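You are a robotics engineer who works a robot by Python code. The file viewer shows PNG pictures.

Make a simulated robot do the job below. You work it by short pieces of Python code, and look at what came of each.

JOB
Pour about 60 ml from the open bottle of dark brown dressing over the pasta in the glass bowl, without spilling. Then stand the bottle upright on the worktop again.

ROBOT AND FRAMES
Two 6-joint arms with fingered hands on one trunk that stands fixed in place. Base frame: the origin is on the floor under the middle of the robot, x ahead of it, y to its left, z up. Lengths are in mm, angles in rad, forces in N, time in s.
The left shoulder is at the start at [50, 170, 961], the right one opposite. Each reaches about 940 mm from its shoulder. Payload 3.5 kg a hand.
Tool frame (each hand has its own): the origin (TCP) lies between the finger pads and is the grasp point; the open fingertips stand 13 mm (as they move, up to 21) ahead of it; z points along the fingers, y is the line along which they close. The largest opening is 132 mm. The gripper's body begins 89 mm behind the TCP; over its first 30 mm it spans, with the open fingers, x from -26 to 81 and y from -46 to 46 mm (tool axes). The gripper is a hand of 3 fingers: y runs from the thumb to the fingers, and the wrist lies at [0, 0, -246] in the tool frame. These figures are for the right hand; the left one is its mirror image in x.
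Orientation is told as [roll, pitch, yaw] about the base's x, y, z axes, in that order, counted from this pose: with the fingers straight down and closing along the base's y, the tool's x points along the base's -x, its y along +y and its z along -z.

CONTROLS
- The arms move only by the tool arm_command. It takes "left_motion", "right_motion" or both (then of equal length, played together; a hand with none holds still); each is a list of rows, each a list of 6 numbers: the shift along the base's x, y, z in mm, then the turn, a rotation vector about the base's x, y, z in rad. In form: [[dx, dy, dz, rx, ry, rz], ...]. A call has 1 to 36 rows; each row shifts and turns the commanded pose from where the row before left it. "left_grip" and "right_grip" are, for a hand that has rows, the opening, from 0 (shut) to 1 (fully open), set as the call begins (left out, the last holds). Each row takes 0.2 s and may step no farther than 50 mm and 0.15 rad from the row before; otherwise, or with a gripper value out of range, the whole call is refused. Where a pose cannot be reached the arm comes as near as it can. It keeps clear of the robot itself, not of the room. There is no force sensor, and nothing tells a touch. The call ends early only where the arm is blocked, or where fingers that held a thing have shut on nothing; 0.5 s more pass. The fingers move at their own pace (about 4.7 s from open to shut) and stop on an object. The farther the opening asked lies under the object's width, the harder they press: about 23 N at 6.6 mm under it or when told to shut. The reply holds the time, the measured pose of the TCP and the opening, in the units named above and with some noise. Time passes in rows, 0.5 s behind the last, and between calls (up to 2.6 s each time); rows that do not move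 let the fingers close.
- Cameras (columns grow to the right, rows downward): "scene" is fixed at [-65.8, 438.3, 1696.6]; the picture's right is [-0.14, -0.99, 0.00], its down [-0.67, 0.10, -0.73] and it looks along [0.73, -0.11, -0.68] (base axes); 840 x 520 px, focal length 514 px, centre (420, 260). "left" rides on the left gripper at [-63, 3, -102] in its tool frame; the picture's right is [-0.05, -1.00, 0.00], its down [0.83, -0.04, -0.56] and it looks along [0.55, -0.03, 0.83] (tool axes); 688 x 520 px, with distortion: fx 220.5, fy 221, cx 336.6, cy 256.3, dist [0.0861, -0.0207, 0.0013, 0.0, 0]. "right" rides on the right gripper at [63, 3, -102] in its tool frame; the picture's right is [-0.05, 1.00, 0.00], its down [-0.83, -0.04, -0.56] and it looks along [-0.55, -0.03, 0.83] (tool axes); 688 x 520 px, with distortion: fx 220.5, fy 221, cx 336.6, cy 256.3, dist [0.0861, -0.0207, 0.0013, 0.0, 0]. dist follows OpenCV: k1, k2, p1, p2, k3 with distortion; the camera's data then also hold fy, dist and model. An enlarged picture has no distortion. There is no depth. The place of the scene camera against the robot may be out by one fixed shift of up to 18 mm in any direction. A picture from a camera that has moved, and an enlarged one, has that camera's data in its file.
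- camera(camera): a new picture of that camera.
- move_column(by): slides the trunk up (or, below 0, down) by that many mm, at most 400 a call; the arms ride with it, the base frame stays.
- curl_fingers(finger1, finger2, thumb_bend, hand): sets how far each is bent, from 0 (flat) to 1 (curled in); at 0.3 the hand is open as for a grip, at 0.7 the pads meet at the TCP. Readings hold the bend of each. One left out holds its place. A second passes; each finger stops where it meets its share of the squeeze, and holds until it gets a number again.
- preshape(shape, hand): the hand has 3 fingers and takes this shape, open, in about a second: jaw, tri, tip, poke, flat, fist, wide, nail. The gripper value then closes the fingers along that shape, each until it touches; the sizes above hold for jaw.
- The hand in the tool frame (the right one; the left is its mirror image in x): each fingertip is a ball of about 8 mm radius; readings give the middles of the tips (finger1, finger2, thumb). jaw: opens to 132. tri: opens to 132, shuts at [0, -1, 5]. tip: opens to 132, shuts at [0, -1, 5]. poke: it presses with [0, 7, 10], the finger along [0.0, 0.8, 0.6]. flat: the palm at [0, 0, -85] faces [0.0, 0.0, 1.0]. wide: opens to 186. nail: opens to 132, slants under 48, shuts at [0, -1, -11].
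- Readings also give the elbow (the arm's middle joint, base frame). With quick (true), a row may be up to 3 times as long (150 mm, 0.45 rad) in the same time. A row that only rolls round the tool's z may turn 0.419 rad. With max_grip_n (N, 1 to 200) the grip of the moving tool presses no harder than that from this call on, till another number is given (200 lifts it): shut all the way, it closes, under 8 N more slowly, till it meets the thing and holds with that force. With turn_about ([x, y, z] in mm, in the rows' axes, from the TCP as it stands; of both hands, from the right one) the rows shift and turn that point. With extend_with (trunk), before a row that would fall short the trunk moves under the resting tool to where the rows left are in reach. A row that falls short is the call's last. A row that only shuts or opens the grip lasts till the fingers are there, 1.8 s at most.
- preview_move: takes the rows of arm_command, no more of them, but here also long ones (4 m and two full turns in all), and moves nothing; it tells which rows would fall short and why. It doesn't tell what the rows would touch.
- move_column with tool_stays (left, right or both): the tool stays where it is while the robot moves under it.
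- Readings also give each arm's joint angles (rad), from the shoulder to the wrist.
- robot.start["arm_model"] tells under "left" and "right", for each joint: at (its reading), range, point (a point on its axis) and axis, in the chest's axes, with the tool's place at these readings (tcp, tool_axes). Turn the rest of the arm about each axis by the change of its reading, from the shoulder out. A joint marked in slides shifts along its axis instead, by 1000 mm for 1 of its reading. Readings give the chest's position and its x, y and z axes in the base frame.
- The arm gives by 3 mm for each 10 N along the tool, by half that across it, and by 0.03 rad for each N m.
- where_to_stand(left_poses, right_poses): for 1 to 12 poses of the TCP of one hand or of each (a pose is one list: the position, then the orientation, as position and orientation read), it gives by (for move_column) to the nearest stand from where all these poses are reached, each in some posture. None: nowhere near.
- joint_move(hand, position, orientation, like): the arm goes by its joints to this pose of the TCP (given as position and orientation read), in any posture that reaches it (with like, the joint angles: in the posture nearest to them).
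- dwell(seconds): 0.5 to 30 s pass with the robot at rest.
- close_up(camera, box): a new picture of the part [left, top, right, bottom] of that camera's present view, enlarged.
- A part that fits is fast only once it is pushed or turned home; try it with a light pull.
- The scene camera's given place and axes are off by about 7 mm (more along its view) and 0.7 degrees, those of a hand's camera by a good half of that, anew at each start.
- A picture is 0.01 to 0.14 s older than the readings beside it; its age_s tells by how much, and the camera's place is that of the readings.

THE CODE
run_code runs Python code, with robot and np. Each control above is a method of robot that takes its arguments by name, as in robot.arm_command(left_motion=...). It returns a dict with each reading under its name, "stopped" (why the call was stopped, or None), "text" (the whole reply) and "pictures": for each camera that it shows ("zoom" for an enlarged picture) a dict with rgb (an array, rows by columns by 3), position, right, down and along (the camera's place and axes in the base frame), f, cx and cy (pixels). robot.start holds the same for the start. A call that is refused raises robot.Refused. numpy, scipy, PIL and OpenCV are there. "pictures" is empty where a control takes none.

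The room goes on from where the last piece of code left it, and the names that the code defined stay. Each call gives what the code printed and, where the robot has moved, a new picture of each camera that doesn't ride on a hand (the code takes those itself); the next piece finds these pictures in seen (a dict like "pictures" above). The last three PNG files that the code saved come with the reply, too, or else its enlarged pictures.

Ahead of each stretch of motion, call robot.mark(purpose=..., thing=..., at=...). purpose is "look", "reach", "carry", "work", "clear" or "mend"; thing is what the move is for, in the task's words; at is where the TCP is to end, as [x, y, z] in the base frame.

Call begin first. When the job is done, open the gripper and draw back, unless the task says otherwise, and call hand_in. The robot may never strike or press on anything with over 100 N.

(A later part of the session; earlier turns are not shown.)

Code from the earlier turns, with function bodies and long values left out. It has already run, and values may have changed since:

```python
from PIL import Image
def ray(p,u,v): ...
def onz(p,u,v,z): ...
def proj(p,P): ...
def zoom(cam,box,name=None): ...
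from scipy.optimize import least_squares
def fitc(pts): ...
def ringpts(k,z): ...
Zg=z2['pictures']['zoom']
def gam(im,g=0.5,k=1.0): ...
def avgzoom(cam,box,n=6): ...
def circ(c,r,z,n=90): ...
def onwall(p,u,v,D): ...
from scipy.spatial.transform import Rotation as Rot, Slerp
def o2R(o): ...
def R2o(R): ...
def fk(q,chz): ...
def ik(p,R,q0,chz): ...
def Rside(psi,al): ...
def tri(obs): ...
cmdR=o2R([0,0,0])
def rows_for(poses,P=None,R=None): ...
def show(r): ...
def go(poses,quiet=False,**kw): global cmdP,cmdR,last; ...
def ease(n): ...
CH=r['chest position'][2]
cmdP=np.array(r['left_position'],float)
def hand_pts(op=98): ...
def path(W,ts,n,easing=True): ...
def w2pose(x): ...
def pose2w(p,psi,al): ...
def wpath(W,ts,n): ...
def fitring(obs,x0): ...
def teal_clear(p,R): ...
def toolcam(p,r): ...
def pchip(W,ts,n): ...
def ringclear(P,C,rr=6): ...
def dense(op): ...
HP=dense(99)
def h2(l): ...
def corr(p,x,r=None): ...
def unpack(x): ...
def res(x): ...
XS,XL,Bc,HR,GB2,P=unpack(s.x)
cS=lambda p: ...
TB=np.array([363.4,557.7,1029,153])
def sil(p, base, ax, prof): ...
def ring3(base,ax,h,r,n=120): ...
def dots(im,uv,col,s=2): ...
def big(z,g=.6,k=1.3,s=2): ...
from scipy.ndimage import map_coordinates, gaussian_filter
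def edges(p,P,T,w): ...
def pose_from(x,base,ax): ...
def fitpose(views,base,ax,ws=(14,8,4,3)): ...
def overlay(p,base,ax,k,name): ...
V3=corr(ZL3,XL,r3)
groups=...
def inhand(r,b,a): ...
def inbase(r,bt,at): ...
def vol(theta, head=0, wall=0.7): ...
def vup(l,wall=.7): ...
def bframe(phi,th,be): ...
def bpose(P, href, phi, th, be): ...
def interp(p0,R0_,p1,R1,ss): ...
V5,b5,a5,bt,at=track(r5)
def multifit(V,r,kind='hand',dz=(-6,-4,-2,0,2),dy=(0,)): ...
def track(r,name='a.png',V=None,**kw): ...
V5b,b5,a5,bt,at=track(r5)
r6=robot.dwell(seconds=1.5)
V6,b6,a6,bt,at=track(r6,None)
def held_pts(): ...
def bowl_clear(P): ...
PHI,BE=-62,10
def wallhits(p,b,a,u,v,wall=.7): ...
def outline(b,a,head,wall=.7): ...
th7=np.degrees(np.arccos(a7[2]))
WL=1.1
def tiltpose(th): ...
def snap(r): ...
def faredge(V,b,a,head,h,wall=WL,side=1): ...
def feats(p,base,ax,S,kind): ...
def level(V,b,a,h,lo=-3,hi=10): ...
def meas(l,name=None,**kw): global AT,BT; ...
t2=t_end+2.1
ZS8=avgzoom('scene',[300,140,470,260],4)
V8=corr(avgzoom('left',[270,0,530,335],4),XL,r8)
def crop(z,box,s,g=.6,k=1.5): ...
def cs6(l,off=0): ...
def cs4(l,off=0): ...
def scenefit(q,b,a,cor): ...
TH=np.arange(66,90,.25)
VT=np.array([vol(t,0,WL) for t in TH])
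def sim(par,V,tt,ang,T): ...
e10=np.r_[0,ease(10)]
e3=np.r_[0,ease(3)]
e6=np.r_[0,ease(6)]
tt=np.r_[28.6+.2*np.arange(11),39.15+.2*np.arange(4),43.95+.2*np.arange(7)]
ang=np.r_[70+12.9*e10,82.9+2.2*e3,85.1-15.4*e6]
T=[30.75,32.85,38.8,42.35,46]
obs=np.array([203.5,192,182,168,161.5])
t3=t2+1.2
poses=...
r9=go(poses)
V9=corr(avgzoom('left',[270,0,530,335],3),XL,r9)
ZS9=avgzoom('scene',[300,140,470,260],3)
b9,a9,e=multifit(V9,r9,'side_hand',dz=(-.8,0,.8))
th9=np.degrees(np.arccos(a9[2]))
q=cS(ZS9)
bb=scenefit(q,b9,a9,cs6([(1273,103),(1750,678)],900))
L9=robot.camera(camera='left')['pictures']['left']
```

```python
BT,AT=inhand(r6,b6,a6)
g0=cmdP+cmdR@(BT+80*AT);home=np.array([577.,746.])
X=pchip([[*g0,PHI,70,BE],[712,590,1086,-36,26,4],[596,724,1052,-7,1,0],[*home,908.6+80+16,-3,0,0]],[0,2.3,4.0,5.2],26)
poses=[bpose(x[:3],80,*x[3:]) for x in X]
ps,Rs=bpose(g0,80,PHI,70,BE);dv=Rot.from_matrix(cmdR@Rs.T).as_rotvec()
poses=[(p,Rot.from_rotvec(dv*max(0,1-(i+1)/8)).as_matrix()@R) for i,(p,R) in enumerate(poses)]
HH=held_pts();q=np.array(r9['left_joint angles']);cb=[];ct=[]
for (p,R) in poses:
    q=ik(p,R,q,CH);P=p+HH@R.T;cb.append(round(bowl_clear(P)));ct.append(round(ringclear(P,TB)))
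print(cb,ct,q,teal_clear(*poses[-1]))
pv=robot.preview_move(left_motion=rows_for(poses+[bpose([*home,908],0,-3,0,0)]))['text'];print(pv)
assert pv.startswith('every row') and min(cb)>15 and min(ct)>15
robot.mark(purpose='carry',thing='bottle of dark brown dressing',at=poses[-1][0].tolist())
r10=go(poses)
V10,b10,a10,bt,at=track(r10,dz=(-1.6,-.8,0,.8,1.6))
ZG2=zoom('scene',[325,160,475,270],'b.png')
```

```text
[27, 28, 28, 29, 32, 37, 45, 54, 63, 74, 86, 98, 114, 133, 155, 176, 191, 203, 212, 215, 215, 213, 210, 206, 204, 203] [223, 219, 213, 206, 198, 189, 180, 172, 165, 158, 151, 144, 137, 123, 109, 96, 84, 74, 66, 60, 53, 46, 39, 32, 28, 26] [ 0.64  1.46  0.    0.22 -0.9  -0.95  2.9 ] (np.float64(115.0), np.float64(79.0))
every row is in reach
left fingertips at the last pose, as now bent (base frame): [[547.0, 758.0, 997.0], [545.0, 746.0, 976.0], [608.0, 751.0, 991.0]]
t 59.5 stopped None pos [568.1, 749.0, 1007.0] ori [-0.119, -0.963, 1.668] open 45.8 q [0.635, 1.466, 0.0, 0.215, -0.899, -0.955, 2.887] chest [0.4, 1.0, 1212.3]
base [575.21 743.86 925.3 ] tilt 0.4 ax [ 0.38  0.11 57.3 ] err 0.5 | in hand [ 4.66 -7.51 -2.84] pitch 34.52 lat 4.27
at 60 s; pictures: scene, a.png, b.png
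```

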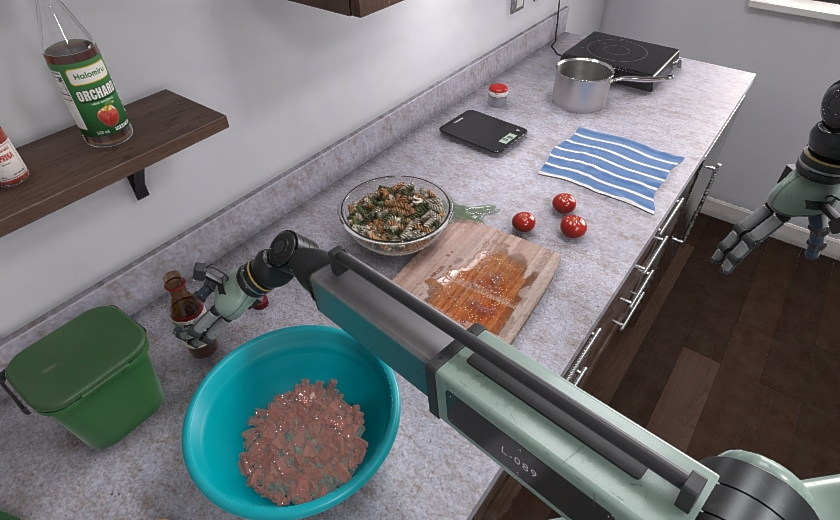

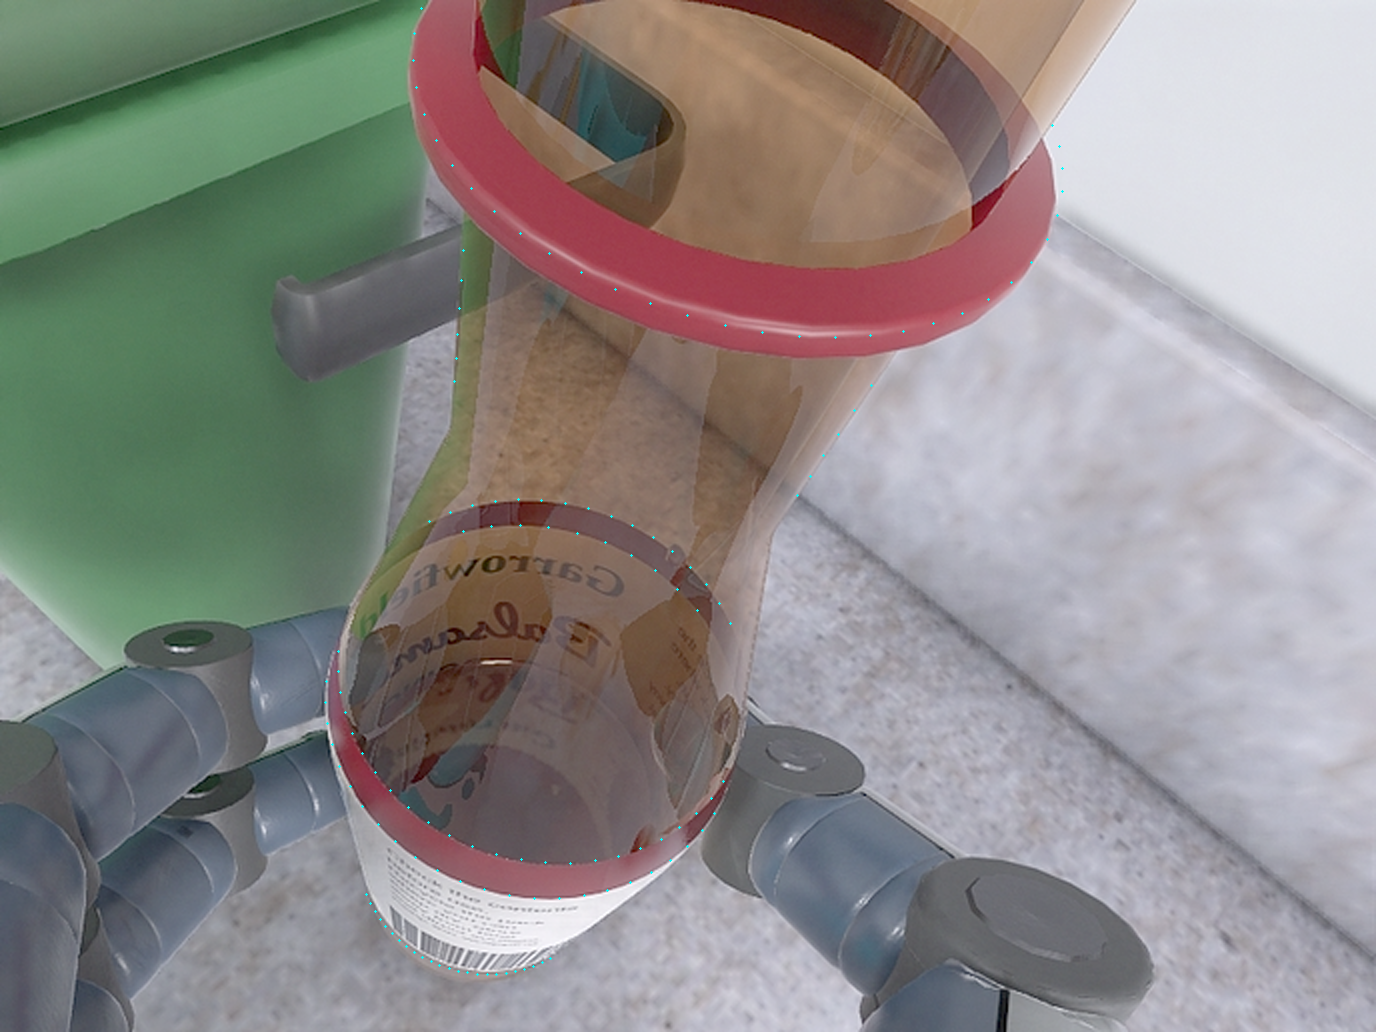

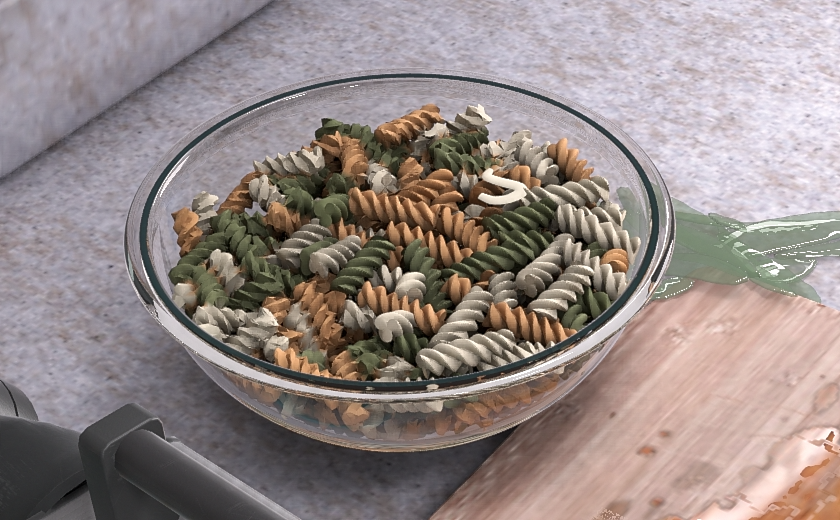

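```python
BT,AT=bt,at
V10,b10,a10,bt,at=track(r10,V=V10,dz=(0,.4,.7,1.0,1.3))
print('now',[round(float(wallhits(V10,b10,a10,u,v,WL)[-1][0]),1) for u,v in h2([(497,659),(455,666),(540,663),(590,682)])])
vs,b_,a_=groups[2]
print('before',[round(float(wallhits(V3,b_,a_,u,v,WL)[-1][0]),1) for u,v in h2([(675,583),(620,591),(730,592)])])
print('before held',[round(float(wallhits(V5,b5,a5,u,v,WL)[-1][0]),1) for u,v in h2([(510,580),(460,587),(570,591)])])
print({l:round(vup(l,WL),1) for l in (66,67,68,69,70,93,94,95)})
Image.fromarray(np.hstack([crop(V6,(160,240,390,450),4,.8,3),crop(V10,(160,240,390,450),4,.8,3)])).save('b.png')
d=np.abs(gaussian_filter(ZG2['rgb'].astype(float),(1.5,1.5,0))*Zg['rgb'][:350].mean((0,1))/ZG2['rgb'][:350].mean((0,1))-gaussian_filter(Zg['rgb'].astype(float),(1.5,1.5,0)))
Image.fromarray(np.clip(d*8,0,255).astype(np.uint8)).save('c.png')
```

```text
base [575.77 744.89 924.79] tilt 0.42 ax [ 0.12 -0.41 57.3 ] err 0.23 | in hand [ 4.91 -7.68 -2.29] pitch 35.04 lat 4.01
now [67.8, 67.3, 68.6, 70.1]
before [92.7, 92.4, 92.4]
before held [92.6, 92.3, 92.4]
{66: np.float64(142.5), 67: np.float64(144.7), 68: np.float64(146.9), 69: np.float64(149.2), 70: np.float64(151.4), 93: np.float64(202.5), 94: np.float64(204.7), 95: np.float64(207.0)}
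at 60 s; pictures: a.png, b.png, c.png
```

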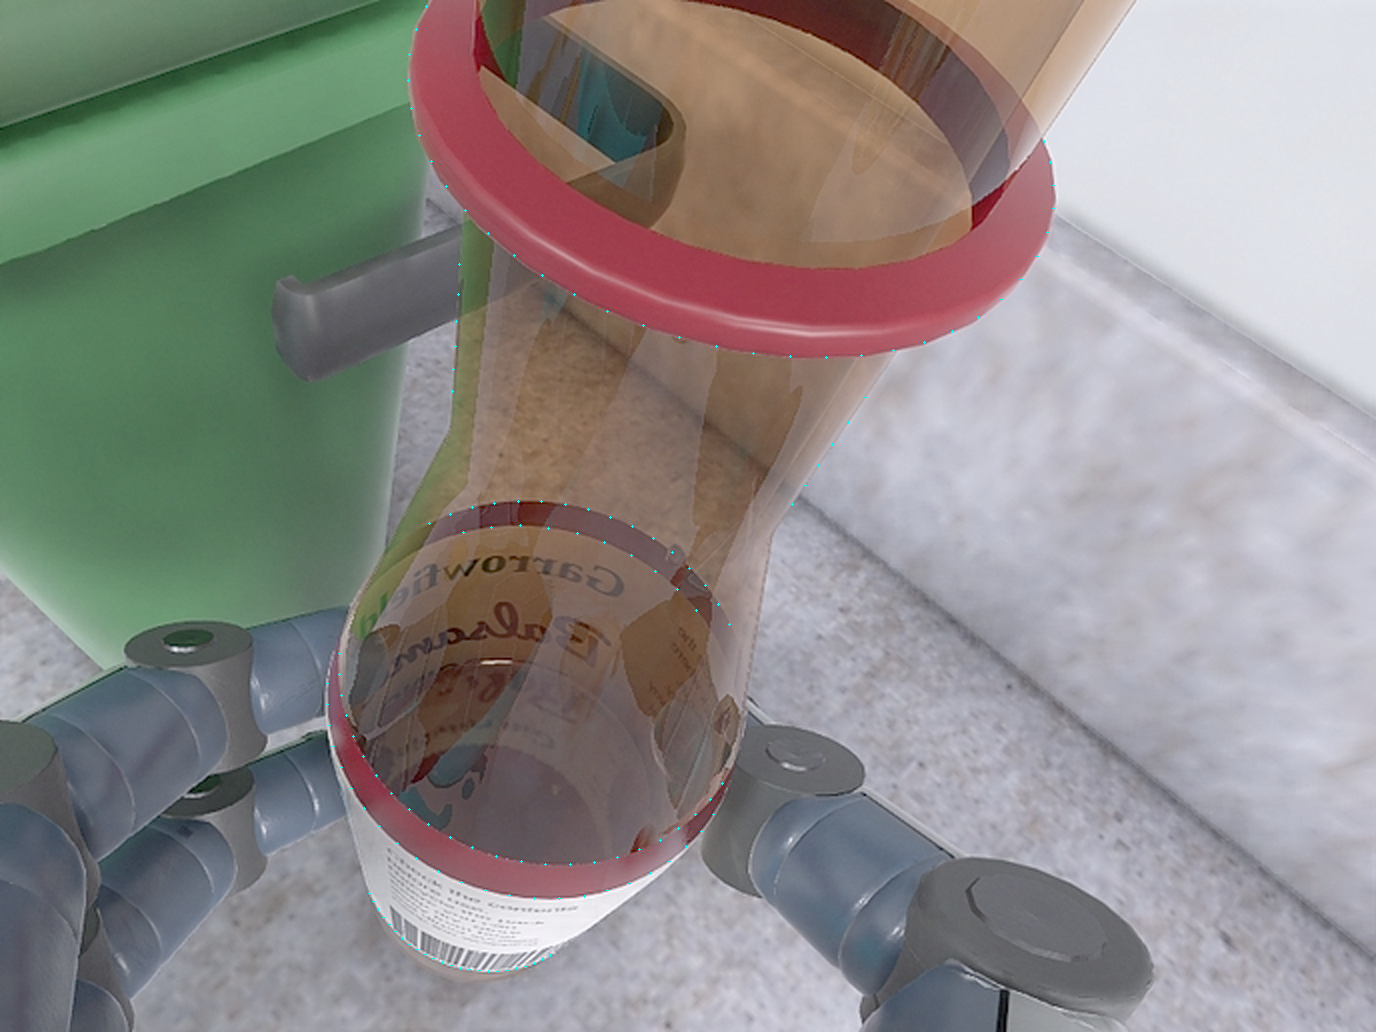

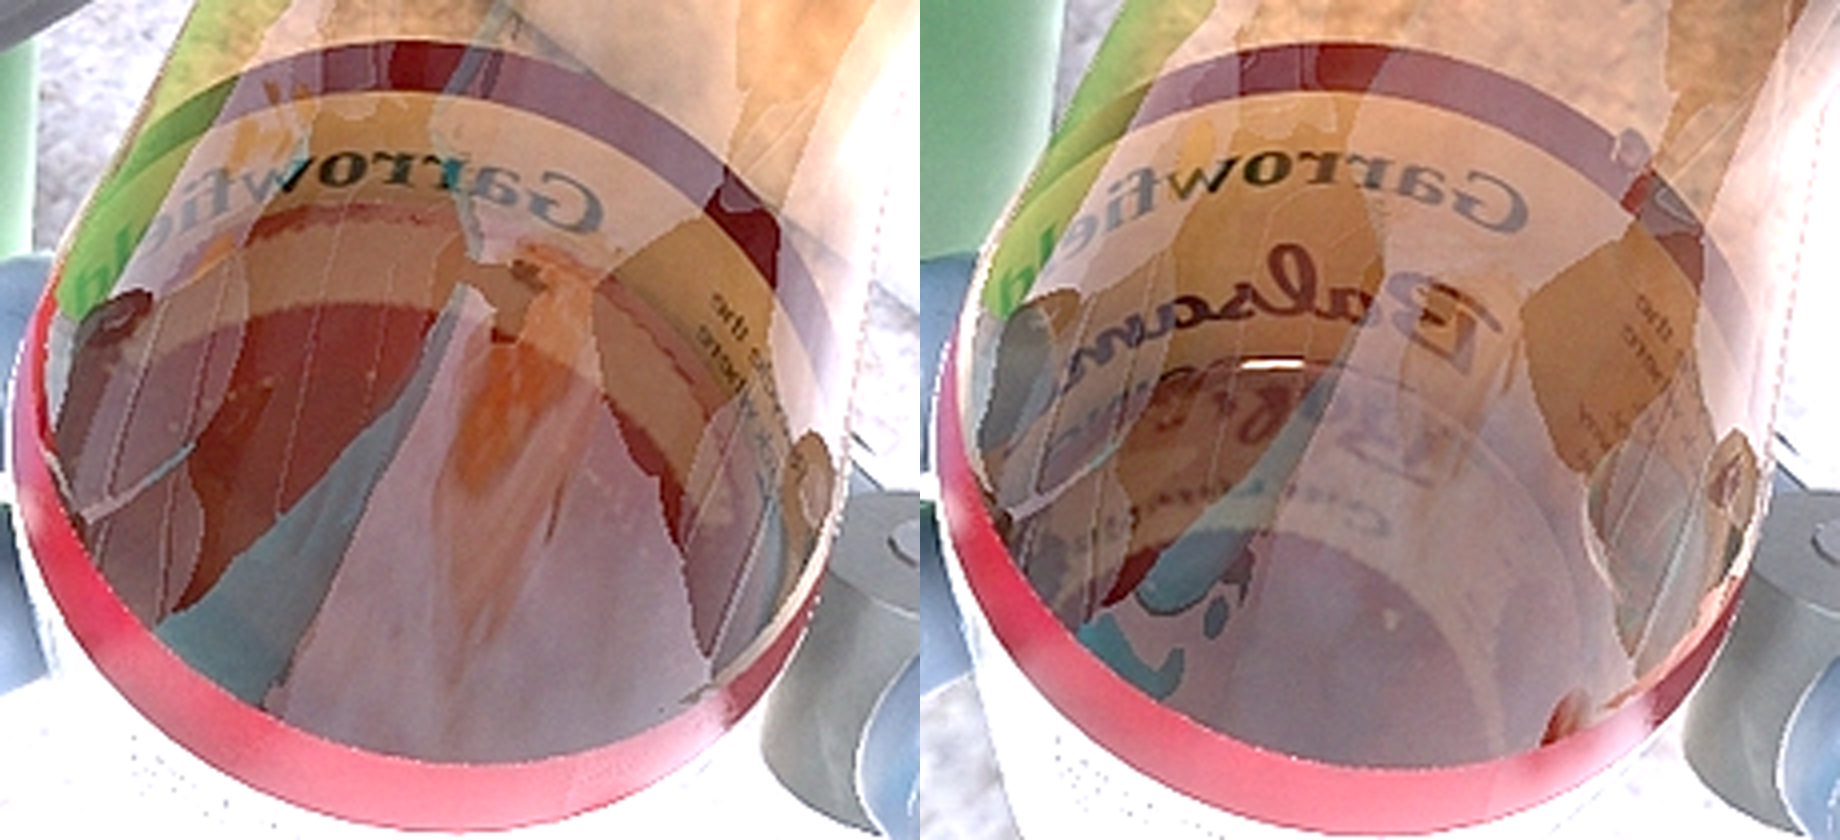

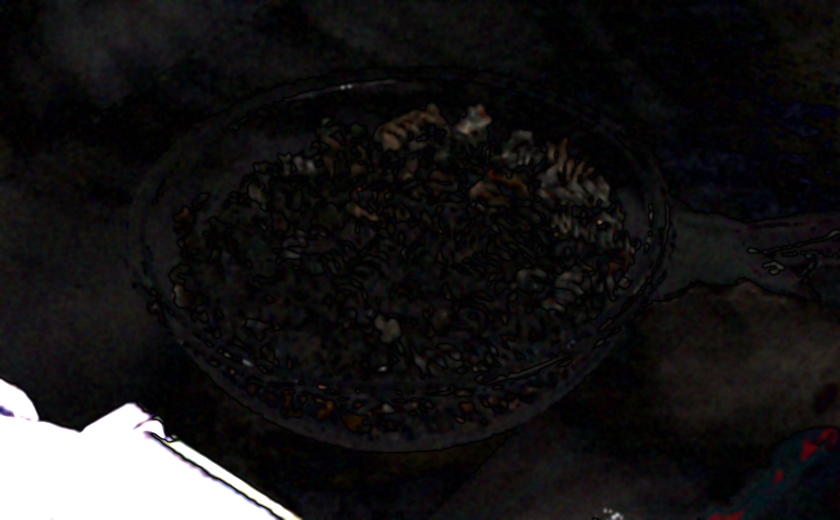

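```python
BT,AT=bt,at
M=Rot.from_rotvec(np.radians([-.55,-.1,0])).as_matrix();bc=cmdP+cmdR@BT
p1=bc+M@(cmdP-bc)-[0,0,b10[2]-908.6+.8];R1=M@cmdR
poses=interp(cmdP,cmdR,p1,R1,ease(5))
robot.mark(purpose='carry',thing='bottle of dark brown dressing',at=p1.tolist())
r11=go(poses)
V11,b11,a11,bt,at=track(r11,None,dz=(-1,-.5,0,.5,1))
ZS11=zoom('scene',[140,265,280,375],'c.png')
print('scene',[x*k for x,k in zip(fitpose([(cS(ZS11),'far')],b11+[5,0,-5],a11),(1,57.3,1))],'start',groups[0][1])
```

```text
t 60.8 stopped None pos [567.9, 749.3, 990.7] ori [-0.135, -0.96, 1.678] open 45.8 q [0.637, 1.443, 0.0, 0.216, -0.909, -0.935, 2.915] chest [0.3, 1.0, 1212.3]
base [577.95 747.23 909.38] tilt 0.56 ax [-0.43 -0.37 57.3 ] err 0.17 | in hand [ 3.14 -9.33 -0.93] pitch 35.12 lat 4.0
scene [array([582.64, 747.99, 903.83]), array([-0.  , -0.12, 57.3 ]), np.float64(0.2098572789079839)] start [578.71 749.4  903.37]
at 61 s; pictures: scene, c.png
```

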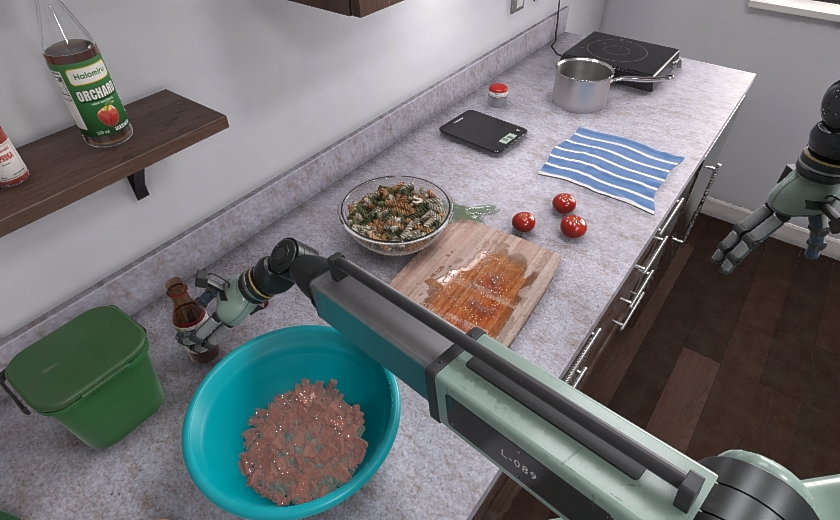

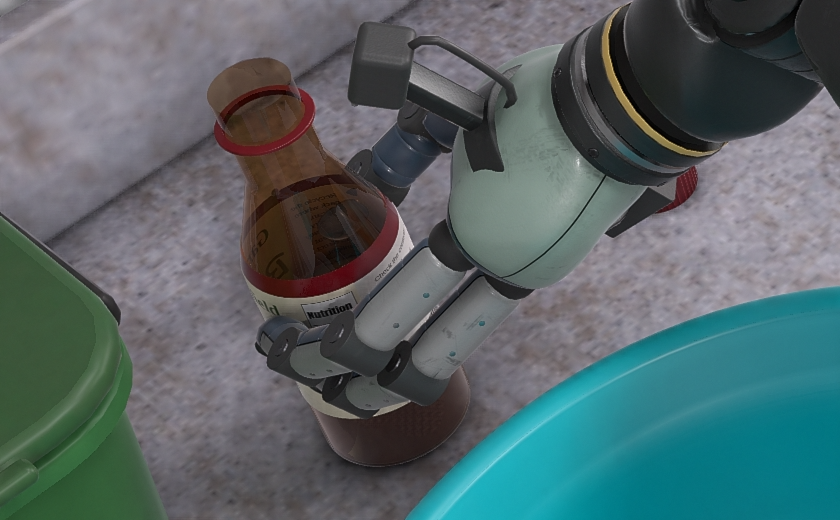

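```python
robot.mark(purpose='clear',thing='bottle of dark brown dressing',at=cmdP.tolist())
r12=go([(cmdP,cmdR)],left_grip=0.74);print(r12['left_fingertips'])
L12=robot.camera(camera='left')['pictures']['left']
Image.fromarray(L12['rgb']).save('a.png')
ZS12=zoom('scene',[140,265,280,375],'c.png')
print('scene',[x*k for x,k in zip(fitpose([(cS(ZS12),'far')],b11+[5,0,-5],a11),(1,57.3,1))])
```

```text
t 62.2 stopped None pos [567.9, 748.9, 990.4] ori [-0.133, -0.963, 1.679] open 98.0 q [0.637, 1.442, 0.0, 0.216, -0.909, -0.935, 2.915] chest [0.2, 0.9, 1212.3]
[[-11.8, 56.8, 5.3], [11.4, 57.0, 5.2], [-0.3, -57.5, 4.4]]
scene [array([583.64, 748.44, 902.51]), array([ 0.43,  0.36, 57.3 ]), np.float64(0.21533342989718685)]
at 62 s; pictures: scene, a.png, c.png
```

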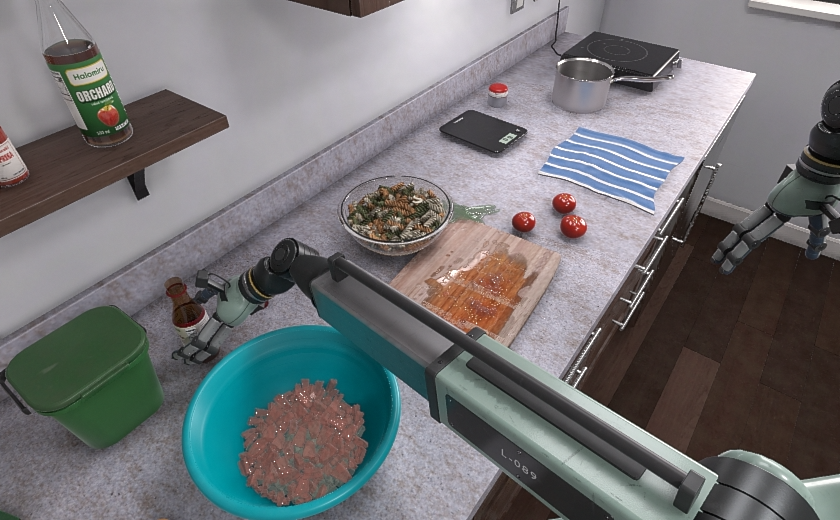

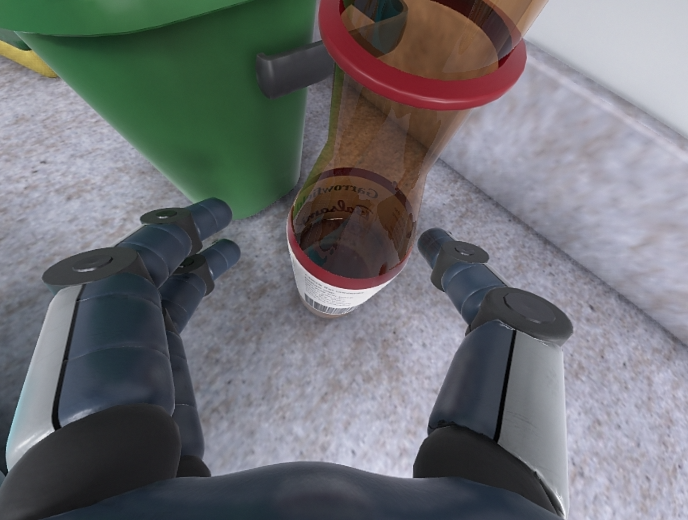

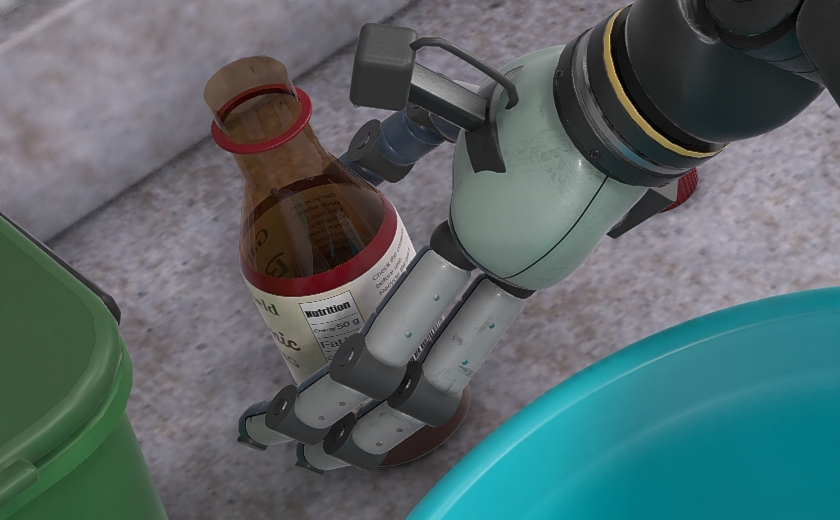

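```python
X=pchip([[*cmdP,0],[577,715,1032,.1],[584,668,1090,.4],[600,590,1125,1]],[0,.8,1.5,2.6],13)
sl=Slerp([0,1],Rot.from_matrix([cmdR,Rside(78,32)]))
poses=[(x[:3],sl(float(np.clip(x[3],0,1))).as_matrix()) for x in X]
ct=[round(ringclear(p+HP@R.T,TB)) for p,R in poses]
tp=np.array(r12['left_fingertips']);cb=[round(np.linalg.norm((p+tp@R.T)[:,:2]-[577.5,747],axis=1).min()-36) for p,R in poses];print(ct,cb)
pv=robot.preview_move(left_motion=rows_for(poses))['text'];print(pv)
assert pv.startswith('every row') and min(ct)>10 and min(cb)>8
robot.mark(purpose='clear',thing='bottle of dark brown dressing',at=poses[-1][0].tolist())
r13=go(poses)
L13=robot.camera(camera='left')['pictures']['left'];Image.fromarray(L13['rgb']).save('a.png')
ZE=zoom('scene',[140,265,280,375],'b.png')
ZE2=zoom('scene',[240,150,500,330],'c.png')
```

```text
[20, 23, 18, 15, 19, 27, 36, 43, 50, 56, 62, 66, 68] [13, 16, 21, 25, 27, 33, 40, 49, 61, 75, 88, 98, 102]
every row is in reach
left fingertips at the last pose, as now bent (base frame): [[546.0, 612.0, 1134.0], [543.0, 600.0, 1114.0], [657.0, 581.0, 1125.0]]
t 65.6 stopped None pos [599.3, 589.7, 1126.0] ori [0.001, -1.014, 1.364] open 98.2 q [0.401, 1.653, 0.0, 0.133, -0.888, -1.115, 2.717] chest [0.2, 0.6, 1212.3]
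at 66 s; pictures: scene, a.png, b.png, c.png
```

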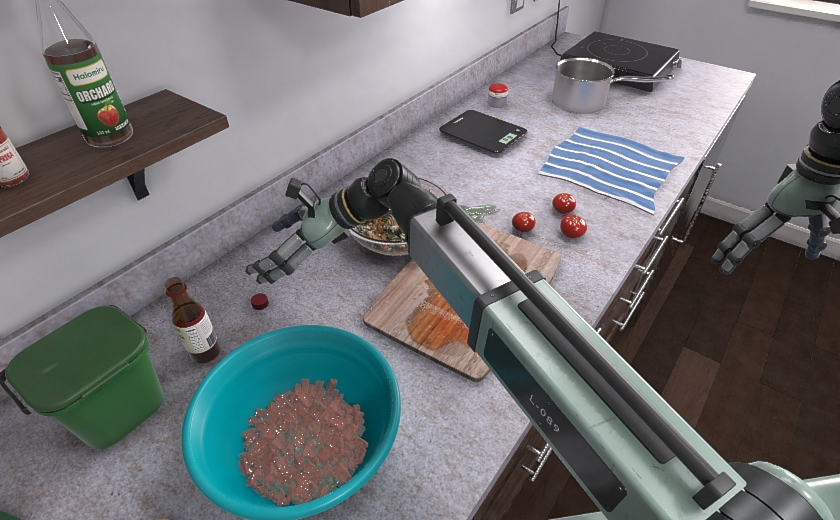

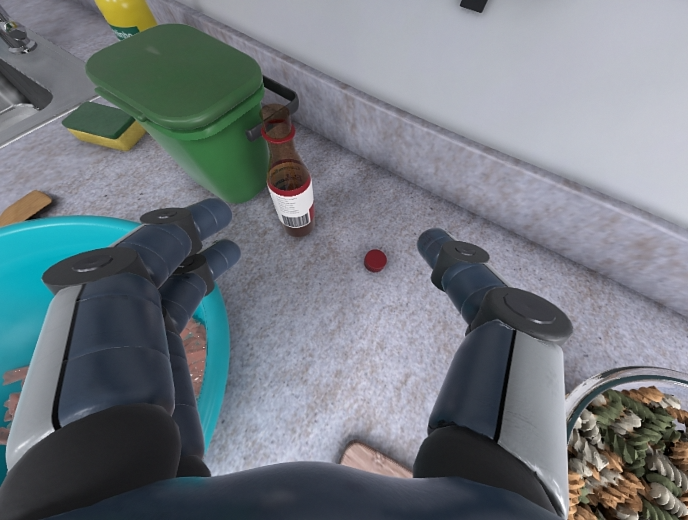

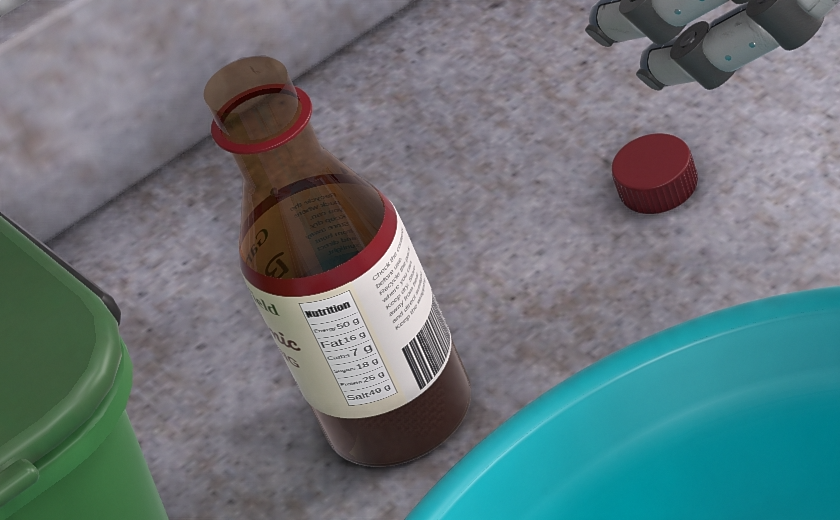

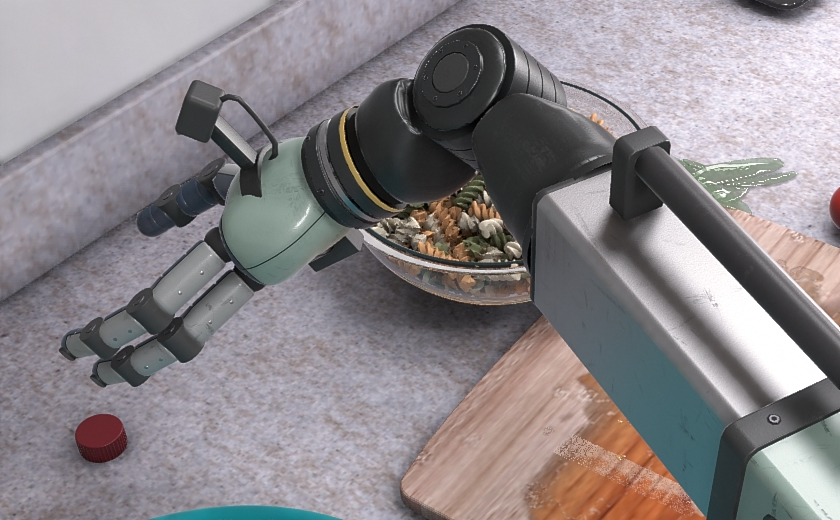

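Request:
hand_in()

```text
Handed in.
```

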